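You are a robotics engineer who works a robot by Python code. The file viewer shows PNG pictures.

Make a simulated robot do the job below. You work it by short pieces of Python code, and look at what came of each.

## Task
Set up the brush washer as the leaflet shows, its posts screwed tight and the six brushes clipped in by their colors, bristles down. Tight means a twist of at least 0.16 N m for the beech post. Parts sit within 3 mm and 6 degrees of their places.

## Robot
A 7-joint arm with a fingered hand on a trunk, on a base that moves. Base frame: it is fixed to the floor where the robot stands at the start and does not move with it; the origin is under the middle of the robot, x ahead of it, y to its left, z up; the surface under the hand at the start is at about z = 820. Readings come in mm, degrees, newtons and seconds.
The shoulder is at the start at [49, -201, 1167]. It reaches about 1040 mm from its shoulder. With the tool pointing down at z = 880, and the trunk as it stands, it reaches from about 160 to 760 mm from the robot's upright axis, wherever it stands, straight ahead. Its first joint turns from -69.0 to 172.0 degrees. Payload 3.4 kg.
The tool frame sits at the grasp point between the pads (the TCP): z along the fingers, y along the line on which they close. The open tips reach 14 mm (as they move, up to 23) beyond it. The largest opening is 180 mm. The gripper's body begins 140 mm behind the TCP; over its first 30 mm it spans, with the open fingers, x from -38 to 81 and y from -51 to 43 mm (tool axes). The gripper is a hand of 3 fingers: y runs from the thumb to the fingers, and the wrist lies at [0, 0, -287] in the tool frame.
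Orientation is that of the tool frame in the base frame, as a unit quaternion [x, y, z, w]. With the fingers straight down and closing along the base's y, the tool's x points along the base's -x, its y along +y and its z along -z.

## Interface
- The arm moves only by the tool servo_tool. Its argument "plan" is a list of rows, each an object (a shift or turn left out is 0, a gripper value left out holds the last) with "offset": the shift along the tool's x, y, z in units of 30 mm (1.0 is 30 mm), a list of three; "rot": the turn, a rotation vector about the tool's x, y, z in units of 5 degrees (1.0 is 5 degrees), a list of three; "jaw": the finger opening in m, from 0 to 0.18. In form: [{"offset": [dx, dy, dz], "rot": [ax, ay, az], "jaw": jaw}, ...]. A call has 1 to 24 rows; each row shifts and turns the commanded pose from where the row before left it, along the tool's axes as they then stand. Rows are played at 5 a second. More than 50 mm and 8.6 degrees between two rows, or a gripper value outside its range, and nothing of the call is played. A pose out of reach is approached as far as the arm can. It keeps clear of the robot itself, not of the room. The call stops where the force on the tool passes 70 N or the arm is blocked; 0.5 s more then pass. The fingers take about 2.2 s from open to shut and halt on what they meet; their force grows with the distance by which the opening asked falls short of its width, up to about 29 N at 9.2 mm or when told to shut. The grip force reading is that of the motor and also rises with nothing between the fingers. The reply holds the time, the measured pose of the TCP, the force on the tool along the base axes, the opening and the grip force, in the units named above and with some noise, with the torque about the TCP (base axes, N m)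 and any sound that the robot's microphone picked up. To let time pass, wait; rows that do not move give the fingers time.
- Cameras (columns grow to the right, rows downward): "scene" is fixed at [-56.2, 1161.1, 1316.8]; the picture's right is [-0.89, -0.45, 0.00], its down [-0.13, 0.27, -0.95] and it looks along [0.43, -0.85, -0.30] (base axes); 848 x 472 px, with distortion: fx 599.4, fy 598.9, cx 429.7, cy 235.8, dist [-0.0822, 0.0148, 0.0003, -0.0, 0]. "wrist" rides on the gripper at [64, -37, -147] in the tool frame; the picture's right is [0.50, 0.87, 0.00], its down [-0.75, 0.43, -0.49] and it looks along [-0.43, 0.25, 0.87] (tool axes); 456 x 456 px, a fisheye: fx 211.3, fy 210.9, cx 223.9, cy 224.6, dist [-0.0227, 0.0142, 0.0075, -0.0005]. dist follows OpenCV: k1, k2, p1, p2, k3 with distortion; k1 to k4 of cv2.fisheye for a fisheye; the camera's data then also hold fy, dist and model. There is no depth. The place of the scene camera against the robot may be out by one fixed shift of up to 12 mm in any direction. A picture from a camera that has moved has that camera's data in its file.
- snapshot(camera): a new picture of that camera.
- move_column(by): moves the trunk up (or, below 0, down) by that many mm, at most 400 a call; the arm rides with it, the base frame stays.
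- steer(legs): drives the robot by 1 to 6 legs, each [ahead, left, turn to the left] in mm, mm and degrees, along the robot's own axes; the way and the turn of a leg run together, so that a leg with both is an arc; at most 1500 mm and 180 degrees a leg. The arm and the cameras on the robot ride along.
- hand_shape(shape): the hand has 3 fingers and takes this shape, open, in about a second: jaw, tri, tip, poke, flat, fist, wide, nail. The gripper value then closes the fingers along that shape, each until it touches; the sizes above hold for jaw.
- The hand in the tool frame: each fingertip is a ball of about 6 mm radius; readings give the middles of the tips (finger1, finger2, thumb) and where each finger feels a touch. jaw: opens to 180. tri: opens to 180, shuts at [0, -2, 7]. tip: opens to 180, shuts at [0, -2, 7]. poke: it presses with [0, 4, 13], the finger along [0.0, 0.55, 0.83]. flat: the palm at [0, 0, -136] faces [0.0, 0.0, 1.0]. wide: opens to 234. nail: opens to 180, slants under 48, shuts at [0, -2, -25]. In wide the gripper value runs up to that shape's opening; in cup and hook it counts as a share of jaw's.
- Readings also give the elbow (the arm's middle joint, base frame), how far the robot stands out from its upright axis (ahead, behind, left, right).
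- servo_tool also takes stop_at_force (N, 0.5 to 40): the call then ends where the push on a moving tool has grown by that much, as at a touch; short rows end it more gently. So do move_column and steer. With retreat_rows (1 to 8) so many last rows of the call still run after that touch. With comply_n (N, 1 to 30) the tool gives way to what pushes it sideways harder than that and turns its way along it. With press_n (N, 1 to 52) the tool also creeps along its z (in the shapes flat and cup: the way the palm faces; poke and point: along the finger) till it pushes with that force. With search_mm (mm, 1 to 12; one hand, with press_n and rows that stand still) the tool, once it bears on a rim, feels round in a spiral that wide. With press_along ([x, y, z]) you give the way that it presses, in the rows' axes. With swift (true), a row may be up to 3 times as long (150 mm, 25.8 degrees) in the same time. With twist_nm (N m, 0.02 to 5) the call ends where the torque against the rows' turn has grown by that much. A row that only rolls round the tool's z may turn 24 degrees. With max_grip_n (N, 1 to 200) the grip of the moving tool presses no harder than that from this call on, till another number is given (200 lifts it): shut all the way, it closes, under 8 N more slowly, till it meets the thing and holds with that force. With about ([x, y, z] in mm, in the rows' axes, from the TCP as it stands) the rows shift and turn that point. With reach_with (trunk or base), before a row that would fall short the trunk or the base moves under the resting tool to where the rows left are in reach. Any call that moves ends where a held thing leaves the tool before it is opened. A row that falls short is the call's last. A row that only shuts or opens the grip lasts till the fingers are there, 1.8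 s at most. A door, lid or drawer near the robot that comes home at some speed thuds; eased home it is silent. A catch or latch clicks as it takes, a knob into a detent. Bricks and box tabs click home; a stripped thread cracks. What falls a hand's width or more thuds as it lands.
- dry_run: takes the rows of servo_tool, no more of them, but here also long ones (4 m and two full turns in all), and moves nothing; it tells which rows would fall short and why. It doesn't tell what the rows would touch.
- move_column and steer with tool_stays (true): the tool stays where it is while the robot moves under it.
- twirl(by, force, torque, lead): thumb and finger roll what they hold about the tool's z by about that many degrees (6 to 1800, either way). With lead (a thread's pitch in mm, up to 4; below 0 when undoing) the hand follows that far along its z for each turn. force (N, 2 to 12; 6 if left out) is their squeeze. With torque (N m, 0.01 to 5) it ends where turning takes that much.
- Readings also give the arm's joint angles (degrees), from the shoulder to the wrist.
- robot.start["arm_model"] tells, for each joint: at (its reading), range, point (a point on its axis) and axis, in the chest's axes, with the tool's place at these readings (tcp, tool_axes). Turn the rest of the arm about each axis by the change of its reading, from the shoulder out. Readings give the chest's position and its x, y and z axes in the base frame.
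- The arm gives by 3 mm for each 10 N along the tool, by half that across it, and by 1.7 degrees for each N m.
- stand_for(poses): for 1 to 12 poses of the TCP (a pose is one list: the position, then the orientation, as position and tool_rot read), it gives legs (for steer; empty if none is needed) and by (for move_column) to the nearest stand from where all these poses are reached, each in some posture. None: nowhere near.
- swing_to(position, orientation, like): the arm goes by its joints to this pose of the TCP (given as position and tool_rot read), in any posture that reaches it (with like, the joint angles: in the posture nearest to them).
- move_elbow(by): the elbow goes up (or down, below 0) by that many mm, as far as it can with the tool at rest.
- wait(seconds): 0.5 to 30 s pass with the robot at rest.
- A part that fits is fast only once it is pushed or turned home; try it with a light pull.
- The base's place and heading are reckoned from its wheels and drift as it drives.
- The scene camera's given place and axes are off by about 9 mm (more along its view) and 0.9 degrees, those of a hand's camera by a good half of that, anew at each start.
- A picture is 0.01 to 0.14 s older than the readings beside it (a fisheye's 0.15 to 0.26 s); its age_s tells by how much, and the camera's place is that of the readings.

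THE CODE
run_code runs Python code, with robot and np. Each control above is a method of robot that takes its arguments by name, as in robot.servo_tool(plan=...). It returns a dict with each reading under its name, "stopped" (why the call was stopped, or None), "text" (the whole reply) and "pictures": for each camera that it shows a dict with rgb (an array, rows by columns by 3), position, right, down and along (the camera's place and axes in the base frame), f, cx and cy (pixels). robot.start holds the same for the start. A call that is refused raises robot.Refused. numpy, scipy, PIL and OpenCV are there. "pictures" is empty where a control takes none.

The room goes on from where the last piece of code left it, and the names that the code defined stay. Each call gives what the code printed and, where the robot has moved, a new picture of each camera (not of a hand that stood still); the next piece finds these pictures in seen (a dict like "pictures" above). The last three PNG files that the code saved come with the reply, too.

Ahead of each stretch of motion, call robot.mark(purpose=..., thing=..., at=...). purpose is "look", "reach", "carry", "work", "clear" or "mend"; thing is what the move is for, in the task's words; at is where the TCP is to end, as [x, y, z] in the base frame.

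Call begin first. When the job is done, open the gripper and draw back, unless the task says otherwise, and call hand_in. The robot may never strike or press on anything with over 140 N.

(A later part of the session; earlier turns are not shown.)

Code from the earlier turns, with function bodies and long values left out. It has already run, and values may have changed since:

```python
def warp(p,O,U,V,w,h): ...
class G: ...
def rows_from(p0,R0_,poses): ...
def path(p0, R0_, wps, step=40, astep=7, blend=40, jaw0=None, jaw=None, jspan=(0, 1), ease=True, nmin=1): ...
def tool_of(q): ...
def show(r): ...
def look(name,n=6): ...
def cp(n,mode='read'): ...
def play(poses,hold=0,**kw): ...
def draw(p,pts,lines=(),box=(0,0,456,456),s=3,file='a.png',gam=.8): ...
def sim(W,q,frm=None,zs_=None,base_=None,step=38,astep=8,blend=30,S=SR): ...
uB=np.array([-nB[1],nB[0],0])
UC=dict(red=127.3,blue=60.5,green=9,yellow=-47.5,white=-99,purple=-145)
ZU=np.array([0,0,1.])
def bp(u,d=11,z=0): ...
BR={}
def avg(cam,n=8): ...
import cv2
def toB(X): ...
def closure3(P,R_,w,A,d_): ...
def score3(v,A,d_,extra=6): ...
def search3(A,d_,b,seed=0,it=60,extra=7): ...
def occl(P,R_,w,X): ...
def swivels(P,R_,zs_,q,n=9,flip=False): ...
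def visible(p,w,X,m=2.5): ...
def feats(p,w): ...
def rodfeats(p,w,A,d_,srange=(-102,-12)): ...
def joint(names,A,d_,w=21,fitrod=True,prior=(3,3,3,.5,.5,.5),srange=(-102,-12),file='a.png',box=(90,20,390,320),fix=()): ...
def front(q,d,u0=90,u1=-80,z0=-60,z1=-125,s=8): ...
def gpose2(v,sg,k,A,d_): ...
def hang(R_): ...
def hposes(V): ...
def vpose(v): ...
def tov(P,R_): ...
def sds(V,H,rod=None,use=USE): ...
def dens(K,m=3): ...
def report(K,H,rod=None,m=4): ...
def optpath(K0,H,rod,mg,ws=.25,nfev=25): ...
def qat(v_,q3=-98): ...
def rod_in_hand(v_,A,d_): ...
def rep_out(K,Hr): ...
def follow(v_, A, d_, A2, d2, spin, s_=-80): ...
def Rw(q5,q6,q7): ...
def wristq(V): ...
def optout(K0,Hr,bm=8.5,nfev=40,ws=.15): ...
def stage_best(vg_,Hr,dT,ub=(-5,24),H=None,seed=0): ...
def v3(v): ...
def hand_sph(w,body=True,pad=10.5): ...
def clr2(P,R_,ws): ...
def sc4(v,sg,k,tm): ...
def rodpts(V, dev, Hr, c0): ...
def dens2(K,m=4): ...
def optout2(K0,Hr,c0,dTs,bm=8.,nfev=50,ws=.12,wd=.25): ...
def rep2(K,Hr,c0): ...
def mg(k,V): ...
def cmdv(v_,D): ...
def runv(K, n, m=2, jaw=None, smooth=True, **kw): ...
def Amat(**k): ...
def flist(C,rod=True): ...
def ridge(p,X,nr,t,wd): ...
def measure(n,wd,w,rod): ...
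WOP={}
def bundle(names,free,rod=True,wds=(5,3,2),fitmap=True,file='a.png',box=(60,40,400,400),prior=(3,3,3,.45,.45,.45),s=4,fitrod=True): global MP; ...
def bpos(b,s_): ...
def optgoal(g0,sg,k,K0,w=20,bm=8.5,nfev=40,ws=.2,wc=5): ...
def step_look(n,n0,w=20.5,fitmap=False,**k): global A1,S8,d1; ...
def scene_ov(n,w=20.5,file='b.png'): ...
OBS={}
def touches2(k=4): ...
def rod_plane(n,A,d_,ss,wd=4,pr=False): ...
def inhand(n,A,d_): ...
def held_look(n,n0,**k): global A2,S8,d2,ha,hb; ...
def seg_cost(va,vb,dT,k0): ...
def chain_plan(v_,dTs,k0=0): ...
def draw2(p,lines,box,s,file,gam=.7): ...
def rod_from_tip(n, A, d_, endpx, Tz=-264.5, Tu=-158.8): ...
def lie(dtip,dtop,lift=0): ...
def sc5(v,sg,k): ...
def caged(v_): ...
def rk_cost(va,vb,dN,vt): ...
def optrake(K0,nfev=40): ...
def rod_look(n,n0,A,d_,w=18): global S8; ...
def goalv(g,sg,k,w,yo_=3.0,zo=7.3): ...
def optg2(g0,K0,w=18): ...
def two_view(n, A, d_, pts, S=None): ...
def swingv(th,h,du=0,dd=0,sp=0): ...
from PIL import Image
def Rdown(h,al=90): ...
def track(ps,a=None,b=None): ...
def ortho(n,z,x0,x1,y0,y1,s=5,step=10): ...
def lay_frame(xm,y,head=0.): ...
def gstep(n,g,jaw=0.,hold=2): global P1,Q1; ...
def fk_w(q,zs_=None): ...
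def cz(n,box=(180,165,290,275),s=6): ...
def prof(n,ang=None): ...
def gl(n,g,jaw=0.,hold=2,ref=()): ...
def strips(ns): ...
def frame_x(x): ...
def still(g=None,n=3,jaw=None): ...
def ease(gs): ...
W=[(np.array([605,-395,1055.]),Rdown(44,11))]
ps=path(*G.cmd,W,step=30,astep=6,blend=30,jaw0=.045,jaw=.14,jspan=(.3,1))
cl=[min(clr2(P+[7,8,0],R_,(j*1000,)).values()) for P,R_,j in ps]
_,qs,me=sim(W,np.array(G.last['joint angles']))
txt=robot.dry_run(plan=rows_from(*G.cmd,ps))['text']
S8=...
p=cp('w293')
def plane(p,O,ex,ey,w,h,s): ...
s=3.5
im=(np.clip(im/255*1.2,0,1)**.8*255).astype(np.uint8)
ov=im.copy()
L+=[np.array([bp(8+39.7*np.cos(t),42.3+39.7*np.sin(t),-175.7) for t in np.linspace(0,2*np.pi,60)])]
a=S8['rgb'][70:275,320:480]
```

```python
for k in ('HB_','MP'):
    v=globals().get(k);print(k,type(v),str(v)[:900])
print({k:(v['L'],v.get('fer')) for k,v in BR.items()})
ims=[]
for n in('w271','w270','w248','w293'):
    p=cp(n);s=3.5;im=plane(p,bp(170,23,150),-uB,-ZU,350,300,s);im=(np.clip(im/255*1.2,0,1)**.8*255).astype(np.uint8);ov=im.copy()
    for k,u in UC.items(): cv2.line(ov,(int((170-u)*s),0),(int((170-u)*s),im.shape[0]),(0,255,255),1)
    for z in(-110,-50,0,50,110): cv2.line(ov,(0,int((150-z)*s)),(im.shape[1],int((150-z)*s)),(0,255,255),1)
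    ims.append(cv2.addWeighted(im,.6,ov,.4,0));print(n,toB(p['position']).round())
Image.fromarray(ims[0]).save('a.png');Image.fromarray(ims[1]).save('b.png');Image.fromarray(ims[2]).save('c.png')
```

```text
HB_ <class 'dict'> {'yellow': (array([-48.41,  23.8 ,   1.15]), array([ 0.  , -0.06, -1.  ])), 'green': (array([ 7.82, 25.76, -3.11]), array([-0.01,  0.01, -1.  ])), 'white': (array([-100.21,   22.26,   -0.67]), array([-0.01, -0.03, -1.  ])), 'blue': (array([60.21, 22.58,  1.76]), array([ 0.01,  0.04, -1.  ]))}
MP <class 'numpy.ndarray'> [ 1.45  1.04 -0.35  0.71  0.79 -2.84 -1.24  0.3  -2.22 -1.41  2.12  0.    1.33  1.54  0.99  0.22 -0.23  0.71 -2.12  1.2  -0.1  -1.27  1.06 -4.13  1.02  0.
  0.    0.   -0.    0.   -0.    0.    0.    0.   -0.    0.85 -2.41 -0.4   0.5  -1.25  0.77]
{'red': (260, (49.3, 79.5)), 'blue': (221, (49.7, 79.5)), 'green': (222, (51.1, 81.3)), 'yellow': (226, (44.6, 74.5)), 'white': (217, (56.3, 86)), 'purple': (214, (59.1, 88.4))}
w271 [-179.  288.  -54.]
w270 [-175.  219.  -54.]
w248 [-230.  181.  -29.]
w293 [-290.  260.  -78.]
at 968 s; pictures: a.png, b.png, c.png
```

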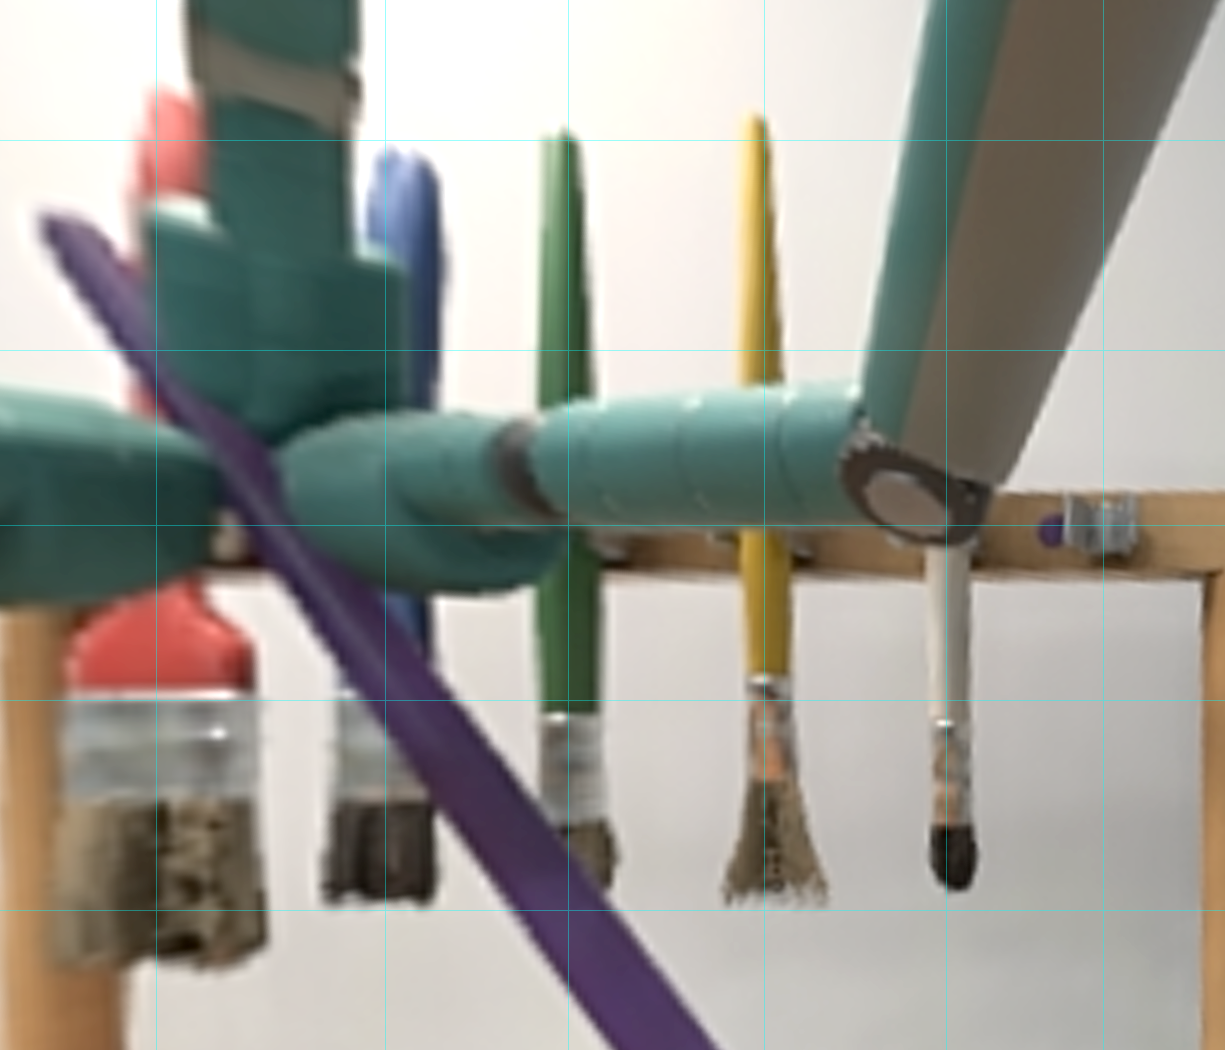

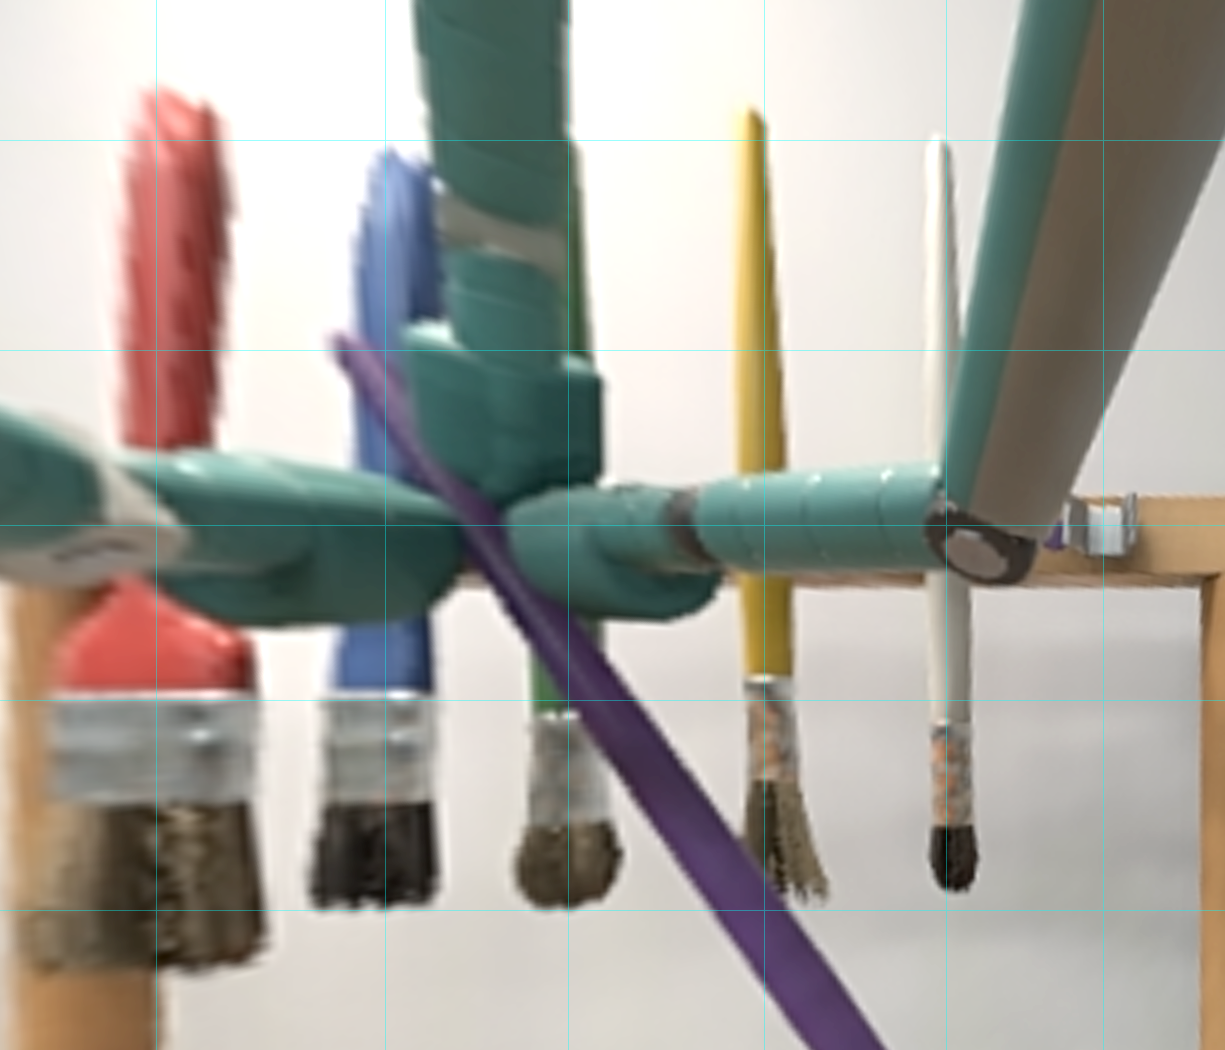

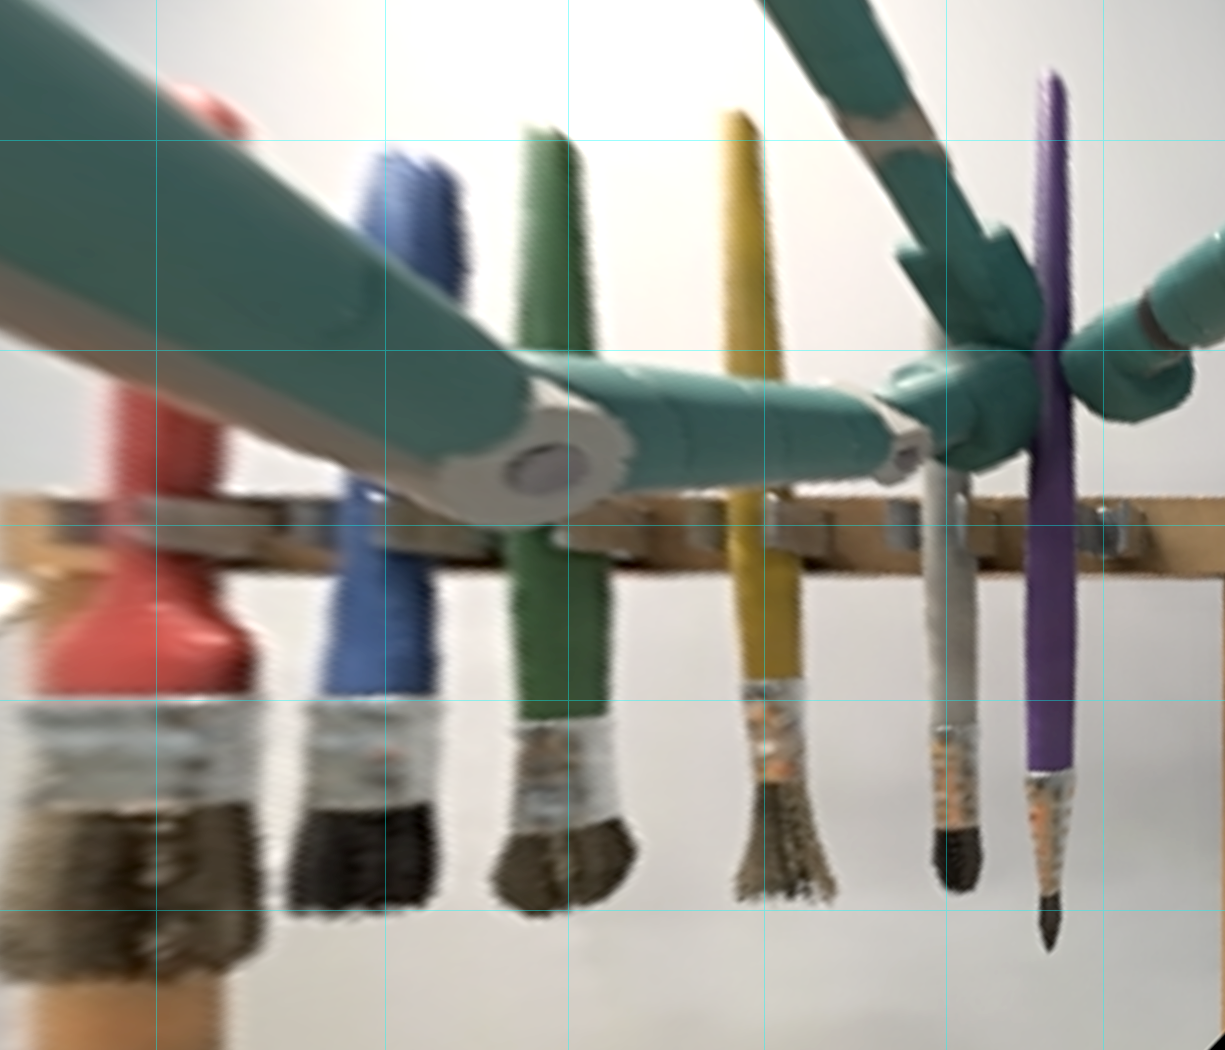

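```python
for n,p_ in G.pics.items():
    try: k=int(n[1:])
    except: continue
    if 90<=k<=180:
        P_=p_.get('tp');R_=p_.get('tR')
        if P_ is None: P_,R_=tool_of(p_)
        D=G.D.get(n,np.zeros(6));b=toB(P_+D[:3])
        if b[1]<160 and b[2]>-120: print(n,b.round(1).tolist(),'z',np.round(R_[:,2],2).tolist(),'D',np.round(D,1).tolist() if n in G.D else None,'thumb',p_['tips'][2].tolist())
print(BR['green'])
```

```text
w92 [185.7, -5.1, -62.3] z [0.74, 0.66, -0.11] D [4.9, 8.5, -1.4, -0.1, 0.2, 0.1] thumb [0.2, -21.4, 6.9]
w93 [177.2, -0.0, -84.9] z [0.74, 0.66, -0.08] D [3.3, 8.5, 0.0, -0.1, 0.2, 0.0] thumb [0.2, -21.4, 6.9]
w94 [176.5, 2.0, -94.0] z [0.74, 0.66, -0.08] D [5.0, 7.5, 0.1, -0.1, 0.2, -0.0] thumb [0.2, -21.4, 6.9]
w95 [176.5, 1.8, -94.0] z [0.74, 0.67, -0.08] D [3.6, 7.8, -0.6, -0.1, 0.2, -0.2] thumb [0.2, -21.4, 6.9]
w96 [175.8, 1.1, -91.4] z [0.74, 0.66, -0.08] D [3.5, 9.2, -1.0, -0.1, 0.2, -0.2] thumb [0.2, -21.4, 6.9]
w97 [176.4, 0.9, -91.8] z [0.75, 0.66, -0.08] D [4.5, 7.4, -0.3, -0.1, 0.3, -0.0] thumb [0.2, -21.4, 6.9]
w98 [178.2, 0.0, -103.9] z [0.74, 0.67, -0.08] D [3.9, 8.1, -0.1, -0.0, 0.2, -0.0] thumb [0.2, -21.4, 6.9]
w99 [183.8, 1.9, 22.1] z [0.0, -0.0, -1.0] D [1.6, 6.6, 0.5, -0.0, 0.1, 0.0] thumb [-0.1, -27.9, 7.2]
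w100 [181.4, 3.9, -20.6] z [0.0, -0.0, -1.0] D None thumb [0.1, -14.8, 6.0]
w105 [0.0, 7.5, 43.8] z [0.99, -0.11, -0.0] D [1.7, 6.7, 1.0, 0.0, 0.1, 0.3] thumb [0.2, -21.9, 5.6]
w106 [-2.3, -0.0, 25.5] z [1.0, -0.08, 0.0] D [4.7, 7.2, 1.0, -0.2, -0.0, 0.1] thumb [0.2, -21.9, 5.6]
w107 [-0.4, 4.9, 25.4] z [1.0, -0.1, 0.0] D [4.0, 6.8, 0.1, -0.2, 0.1, 0.2] thumb [0.2, -21.9, 5.6]
w108 [0.7, 4.3, 19.4] z [1.0, -0.1, 0.0] D [4.3, 7.7, 0.6, -0.1, 0.1, 0.2] thumb [0.2, -21.9, 5.6]
w109 [1.0, 5.1, 13.0] z [1.0, -0.09, 0.0] D [4.4, 6.7, 0.9, -0.1, 0.1, 0.1] thumb [0.2, -21.9, 5.6]
w110 [0.4, 5.0, -5.7] z [1.0, -0.09, 0.01] D [4.7, 6.8, -0.2, -0.2, 0.1, 0.1] thumb [0.2, -21.9, 5.6]
w117 [133.1, 67.3, 31.2] z [1.0, 0.06, 0.0] D [3.9, 5.9, -0.3, -0.0, -0.1, 0.2] thumb [-0.1, -20.3, 6.8]
w118 [133.2, 42.5, 30.2] z [1.0, 0.01, -0.05] D [3.8, 6.7, -0.7, 0.2, -0.1, 0.1] thumb [0.1, -18.8, 7.0]
w119 [133.9, 25.9, 29.6] z [1.0, 0.01, -0.05] D [4.4, 6.2, 0.0, 0.0, -0.1, 0.1] thumb [0.1, -18.8, 7.0]
w120 [133.1, 26.0, 31.8] z [1.0, 0.01, -0.05] D [3.3, 6.1, 0.1, 0.0, -0.1, -0.0] thumb [0.1, -18.8, 7.0]
w121 [132.7, 27.8, 31.3] z [1.0, 0.01, -0.05] D [4.2, 6.9, -0.0, 0.1, 0.0, 0.0] thumb [-0.3, -24.2, 7.4]
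w126 [64.4, 58.5, 32.1] z [1.0, 0.06, -0.02] D [4.6, 5.7, 0.2, -0.0, 0.1, 0.2] thumb [-0.3, -18.2, 5.9]
w127 [67.3, 41.4, 32.8] z [1.0, 0.05, 0.03] D [4.1, 6.3, 0.1, -0.1, 0.0, 0.2] thumb [-0.3, -18.2, 5.9]
w128 [66.4, 27.0, 32.0] z [1.0, 0.05, 0.04] D [4.5, 6.6, 0.7, 0.1, -0.0, 0.2] thumb [-0.3, -18.2, 5.9]
w129 [66.6, 27.5, 31.0] z [0.98, 0.07, 0.17] D [3.8, 5.8, 0.1, -0.0, 0.0, 0.2] thumb [-0.3, -18.2, 5.9]
w130 [67.3, 45.2, 33.5] z [0.98, 0.07, 0.17] D [4.2, 5.7, -0.3, -0.1, 0.1, 0.1] thumb [0.2, -23.3, 7.3]
w134 [12.1, 57.1, 30.2] z [1.0, 0.07, -0.01] D [3.7, 5.3, -0.4, -0.2, 0.1, 0.2] thumb [0.2, -17.1, 6.6]
w135 [14.4, 29.4, 31.0] z [1.0, 0.07, 0.02] D [3.4, 5.8, -0.1, -0.1, 0.1, 0.1] thumb [0.2, -17.1, 6.6]
w136 [14.5, 30.8, 27.7] z [0.99, 0.07, 0.15] D [3.4, 6.0, -0.3, 0.2, 0.1, 0.0] thumb [0.2, -17.1, 6.6]
w137 [14.4, 28.8, 29.0] z [0.98, 0.07, 0.19] D [3.3, 5.6, 0.1, -0.0, 0.1, 0.0] thumb [0.0, -17.1, 6.6]
w138 [13.9, 27.9, 28.9] z [0.96, 0.07, 0.26] D [4.1, 5.1, 0.2, -0.0, 0.1, 0.1] thumb [0.0, -17.1, 6.6]
w139 [14.2, 28.7, 26.4] z [0.98, 0.07, 0.21] D [3.2, 6.6, 0.6, -0.0, 0.0, 0.1] thumb [0.0, -17.1, 6.6]
w140 [14.3, 29.1, 26.8] z [0.98, 0.07, 0.21] D [2.8, 6.7, 1.0, 0.2, -0.0, 0.1] thumb [0.0, -17.1, 6.6]
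w141 [14.3, 30.1, 23.2] z [0.98, 0.07, 0.21] D [3.3, 6.3, 0.7, -0.0, 0.1, 0.1] thumb [0.0, -17.1, 6.6]
w142 [14.1, 35.6, 24.2] z [0.98, 0.07, 0.21] D [3.4, 5.7, -0.0, -0.1, 0.2, 0.1] thumb [0.0, -17.1, 6.6]
w143 [15.9, 33.3, 23.8] z [0.98, 0.07, 0.21] D [3.4, 5.6, -0.5, -0.1, 0.1, 0.1] thumb [0.0, -17.1, 6.6]
w144 [14.8, 31.2, 22.7] z [0.98, 0.07, 0.21] D [4.3, 6.6, -0.4, -0.1, 0.1, 0.1] thumb [0.0, -17.1, 6.6]
w145 [13.5, 32.6, 25.5] z [0.98, 0.07, 0.21] D [1.9, 6.2, -0.7, -0.1, 0.1, 0.0] thumb [0.0, -17.1, 6.6]
w146 [13.6, 29.3, 25.9] z [0.98, 0.07, 0.21] D [3.1, 6.4, -0.3, -0.1, 0.1, 0.0] thumb [0.0, -17.1, 6.6]
w147 [14.7, 31.6, 26.3] z [0.98, 0.07, 0.21] D [3.4, 6.7, 0.4, -0.0, 0.1, 0.1] thumb [0.0, -17.1, 6.6]
w148 [14.1, 47.5, 27.2] z [0.98, 0.07, 0.21] D [3.8, 7.0, 0.4, -0.2, 0.1, 0.1] thumb [0.0, -17.1, 6.6]
w149 [14.5, 31.1, 24.3] z [0.98, 0.07, 0.21] D [3.0, 5.9, 0.8, -0.1, 0.1, 0.0] thumb [0.0, -17.1, 6.6]
w150 [14.7, 50.5, 29.3] z [0.98, 0.07, 0.21] D [4.1, 4.8, 0.5, -0.0, 0.1, 0.1] thumb [0.6, -23.3, 6.8]
w154 [-45.4, 60.2, 36.3] z [1.0, 0.05, -0.03] D [4.2, 4.8, -1.5, -0.2, 0.2, 0.1] thumb [-0.1, -11.7, 6.4]
w155 [-43.5, 45.4, 32.1] z [1.0, 0.04, 0.04] D [1.2, 7.1, 0.4, -0.1, 0.4, 0.1] thumb [-0.1, -11.7, 6.4]
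w156 [-44.1, 43.2, 32.4] z [1.0, 0.04, 0.04] D [3.4, 6.6, 0.6, -0.1, 0.2, 0.1] thumb [-0.1, -11.7, 6.4]
w157 [-47.3, 43.5, 29.4] z [0.93, 0.35, 0.06] D [3.1, 6.3, 0.1, -0.2, 0.2, 0.2] thumb [-0.1, -11.7, 6.4]
w158 [-48.6, 36.2, 32.3] z [0.93, 0.35, 0.06] D [3.8, 6.8, 0.5, -0.1, 0.2, 0.2] thumb [-0.1, -11.7, 6.4]
w159 [-51.4, 54.3, 35.3] z [0.93, 0.35, 0.06] D [4.1, 6.4, 0.3, -0.2, 0.1, 0.1] thumb [0.0, -20.3, 7.8]
w177 [-95.0, 21.2, 38.4] z [0.99, 0.13, -0.0] D [4.2, 6.4, 0.4, -0.1, 0.1, 0.1] thumb [-0.1, -13.5, -26.6]
w178 [-99.2, 11.0, 35.3] z [1.0, -0.09, -0.02] D [4.1, 6.3, 0.2, -0.0, 0.3, 0.1] thumb [-0.1, -13.5, -26.6]
w179 [-98.8, 0.3, 35.1] z [1.0, -0.09, -0.02] D [3.9, 6.1, -0.0, -0.2, 0.1, 0.1] thumb [-0.1, -13.5, -26.6]
w180 [-95.3, 20.5, 38.8] z [1.0, -0.09, -0.02] D [4.0, 5.8, 0.9, -0.2, 0.2, 0.1] thumb [-0.3, -18.2, -25.4]
{'L': 222, 's': [-110.8, -107, -100, -90, -80, -70, -60, -50, -40, -30, -20, -10, 0, 10, 20, 30, 40, 48, 52, 82], 'a': [1.5, 3.4, 4.1, 4.5, 4.9, 5.3, 5.8, 6.25, 6.6, 6.95, 7.25, 7.5, 7.72, 7.9, 8.05, 7.9, 7.5, 7.25, 7.3, 8.8], 'b': [1.5, 3.4, 4.1, 4.5, 4.9, 5.3, 5.8, 6.25, 6.6, 6.95, 7.25, 7.5, 7.72, 7.9, 8.05, 7.9, 7.5, 7.25, 7.3, 8.8], 'fer': (51.1, 81.3), 'ch': [-1, 1, 0], 'use': [-100, -94, -88, -82, -76, -70, -64, -58, -50, -18, -12, -6, 0, 6, 16, 22, 28, 34, 42, 46], 'usef': [], 'rbot': ([0.3333333333333333, 0.3333333333333333, 0.3333333333333333], 0)}
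at 968 s; pictures: none, as the robot has not moved
```

```python
def strip_g(n,d,u0=7.5,w=70,z0=125,z1=-120,s=4):
    p=cp(n);im=plane(p,bp(u0+w/2,d,z0),-uB,-ZU,w,z0-z1,s);im=(np.clip(im/255*1.2,0,1)**.8*255).astype(np.uint8);ov=im.copy()
    for z in(-111,-81.3,-51.1,0,111): cv2.line(ov,(0,int((z0-z)*s)),(im.shape[1],int((z0-z)*s)),(0,255,255),1)
    im=cv2.addWeighted(im,.6,ov,.4,0);cv2.putText(im,n,(4,20),0,.7,(255,0,0),2);return im
Image.fromarray(np.concatenate([strip_g(n,25.5) for n in('w135','w137','w139','w140','w141','w144')],1)).save('a.png')
Image.fromarray(np.concatenate([strip_g(n,25.5) for n in('w146','w147','w149','w150','w156','w159')],1)).save('b.png')
```

```text
at 968 s; pictures: a.png, b.png
```

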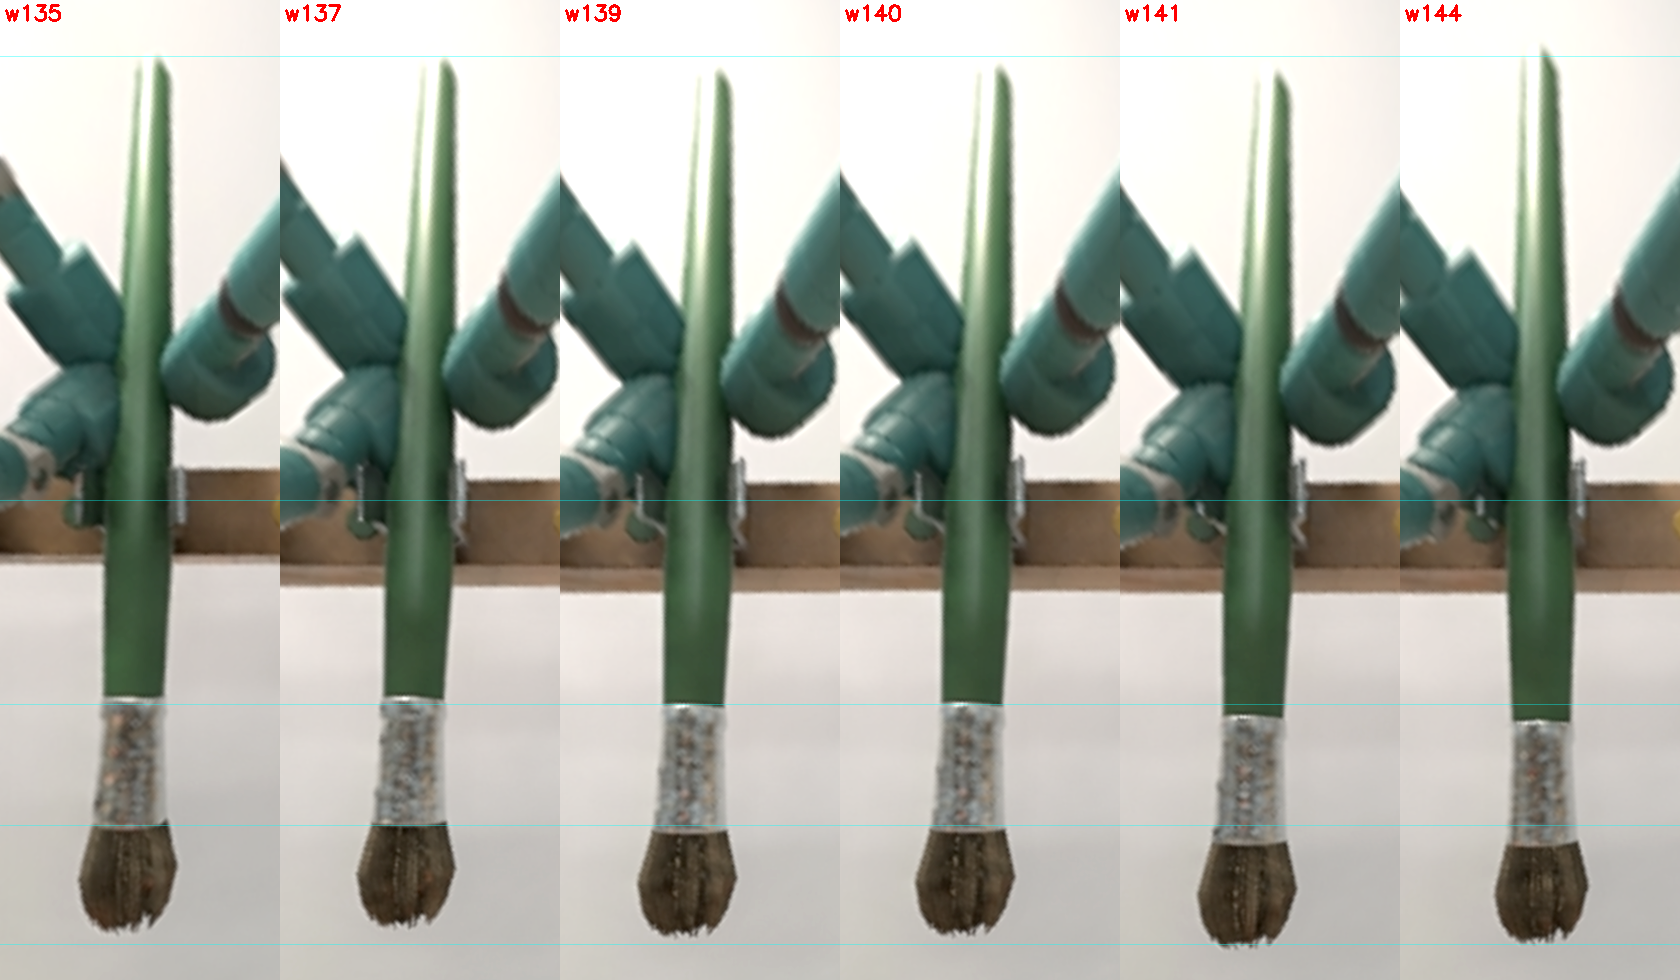

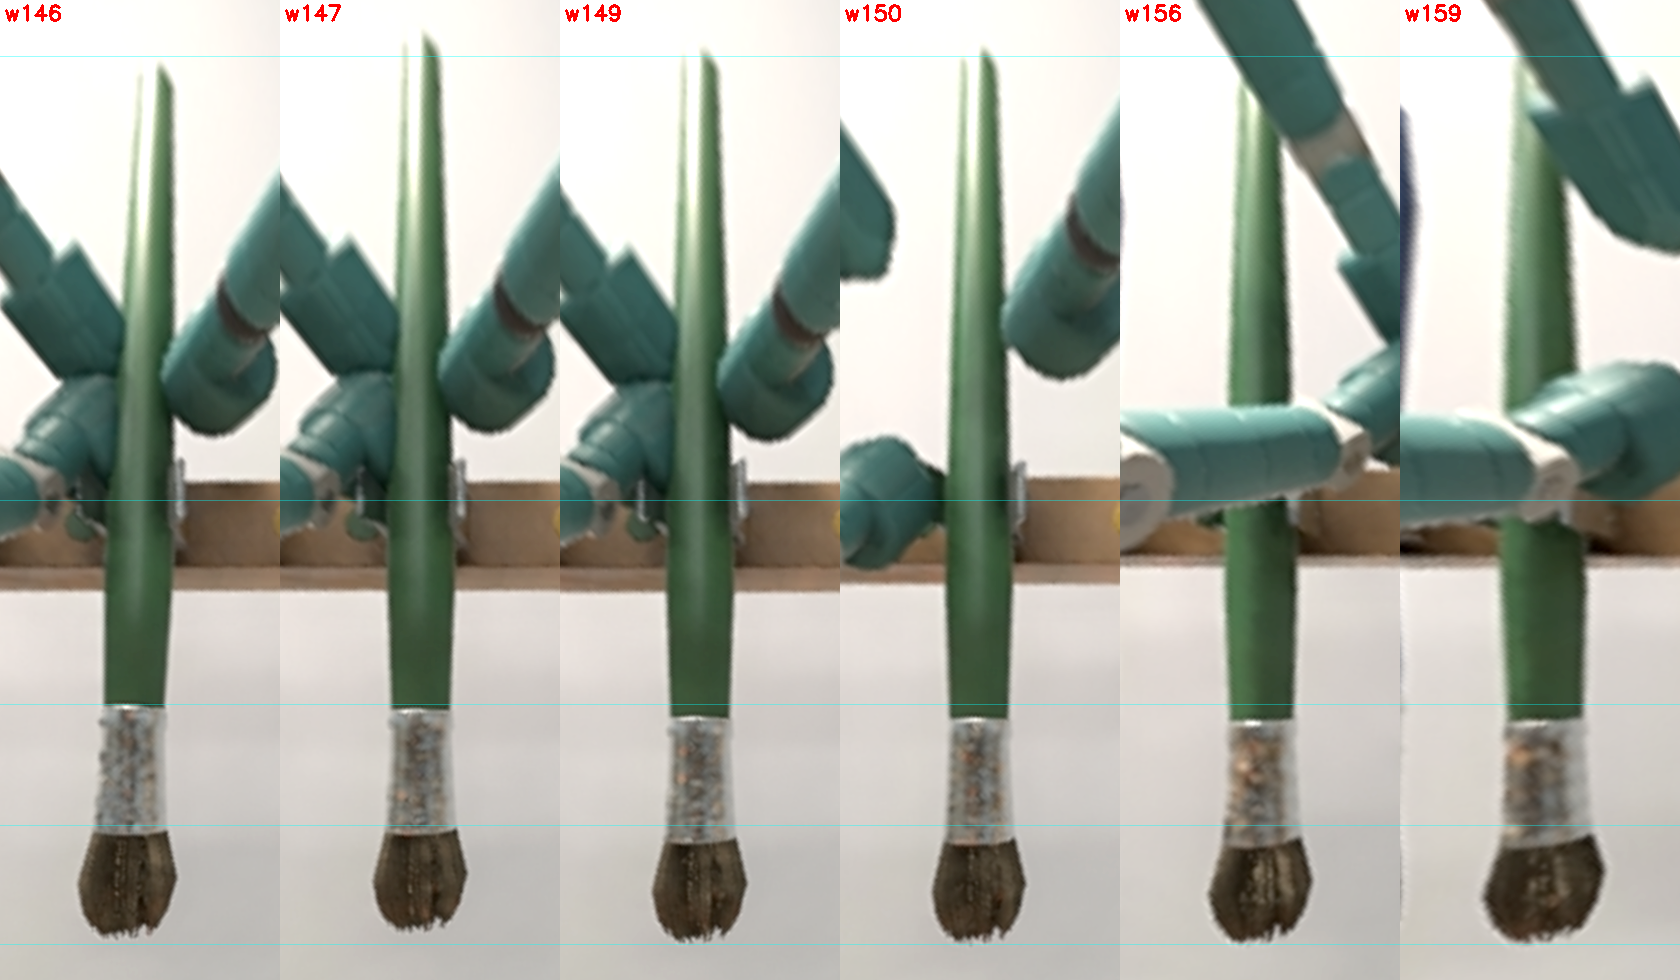

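```python
r=robot.wait(seconds=4);show(r)
S9=avg('scene',16);a=np.array(robot.start['pictures']['scene']['rgb']).astype(float);b=np.array(S9['rgb']).astype(float)
d=np.clip(np.abs(cv2.GaussianBlur(a,(0,0),1)/a.mean()-cv2.GaussianBlur(b,(0,0),1)/b.mean()).max(2)*500,0,255)
Image.fromarray(np.r_[a,b,np.repeat(d[...,None],3,2)].clip(0,255).astype(np.uint8)).save('a.png')
```

```text
t 972.2 p [ 606.2 -397.5 1055.1] z [ 0.7   0.68 -0.19] y [-0.7   0.72  0.  ] F [-0.4, -0.8, 0.0] T [-0.05, 0.0, -0.01] open 141.3 gf 0.0 stop None
   q [49.8, 77.8, -94.7, 104.0, 47.9, 29.5, -75.3] tips [[66.0, 38.4, 8.0], [-66.6, 37.9, 9.0], [0.2, -75.8, 7.5]] {'mean force': [0.0, 0.04, 0.06]}
at 972 s; pictures: scene, wrist, a.png
```

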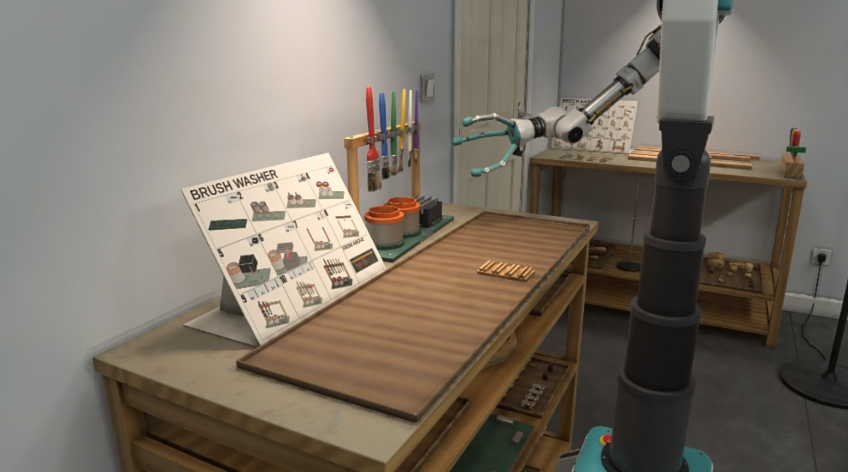

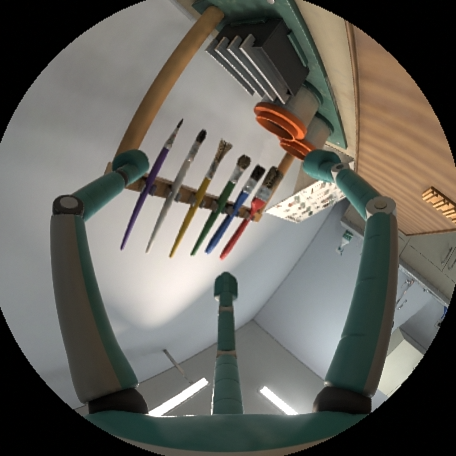

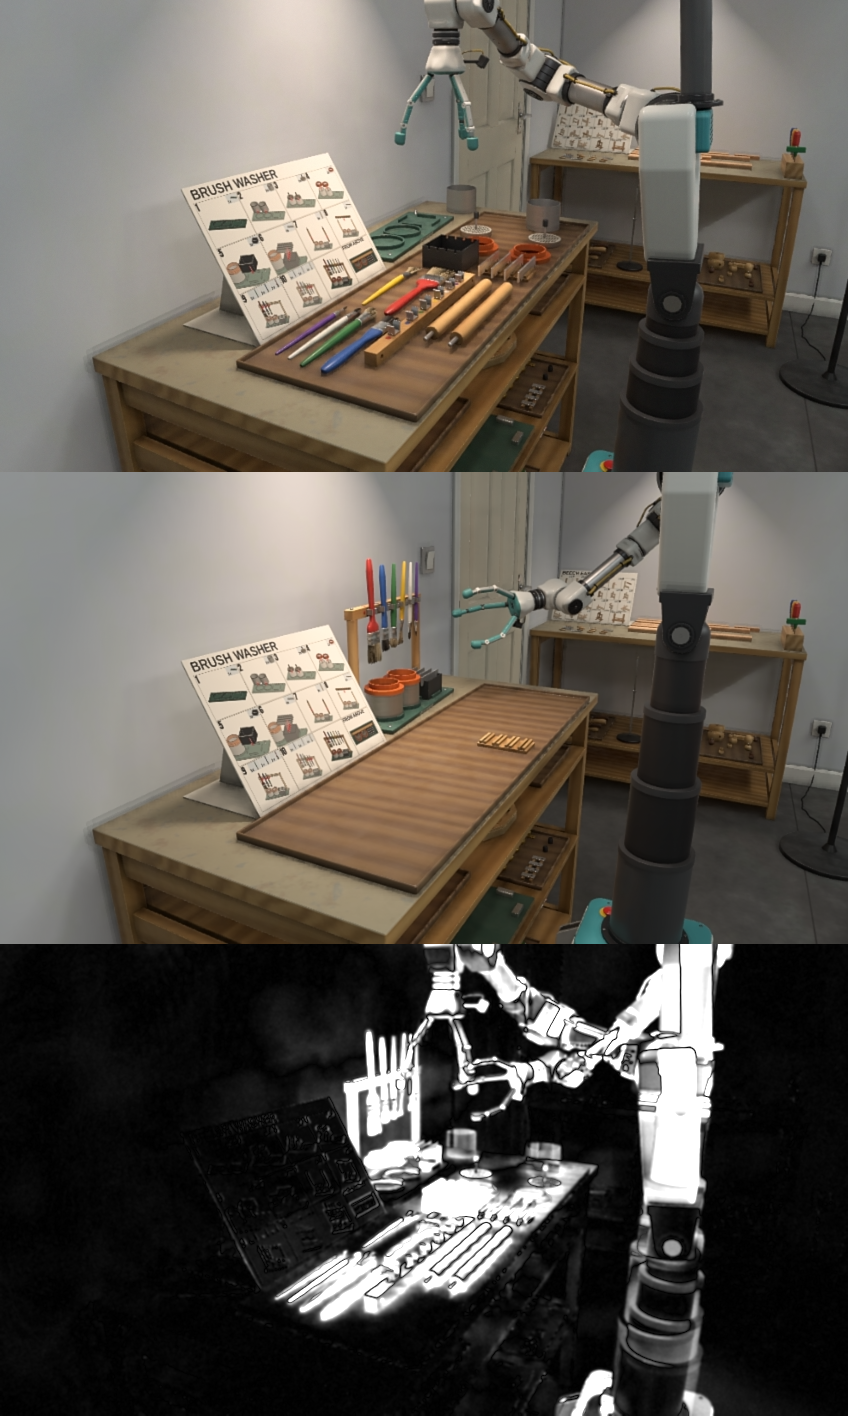

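Request:
hand_in()

```text
Handed in.
```

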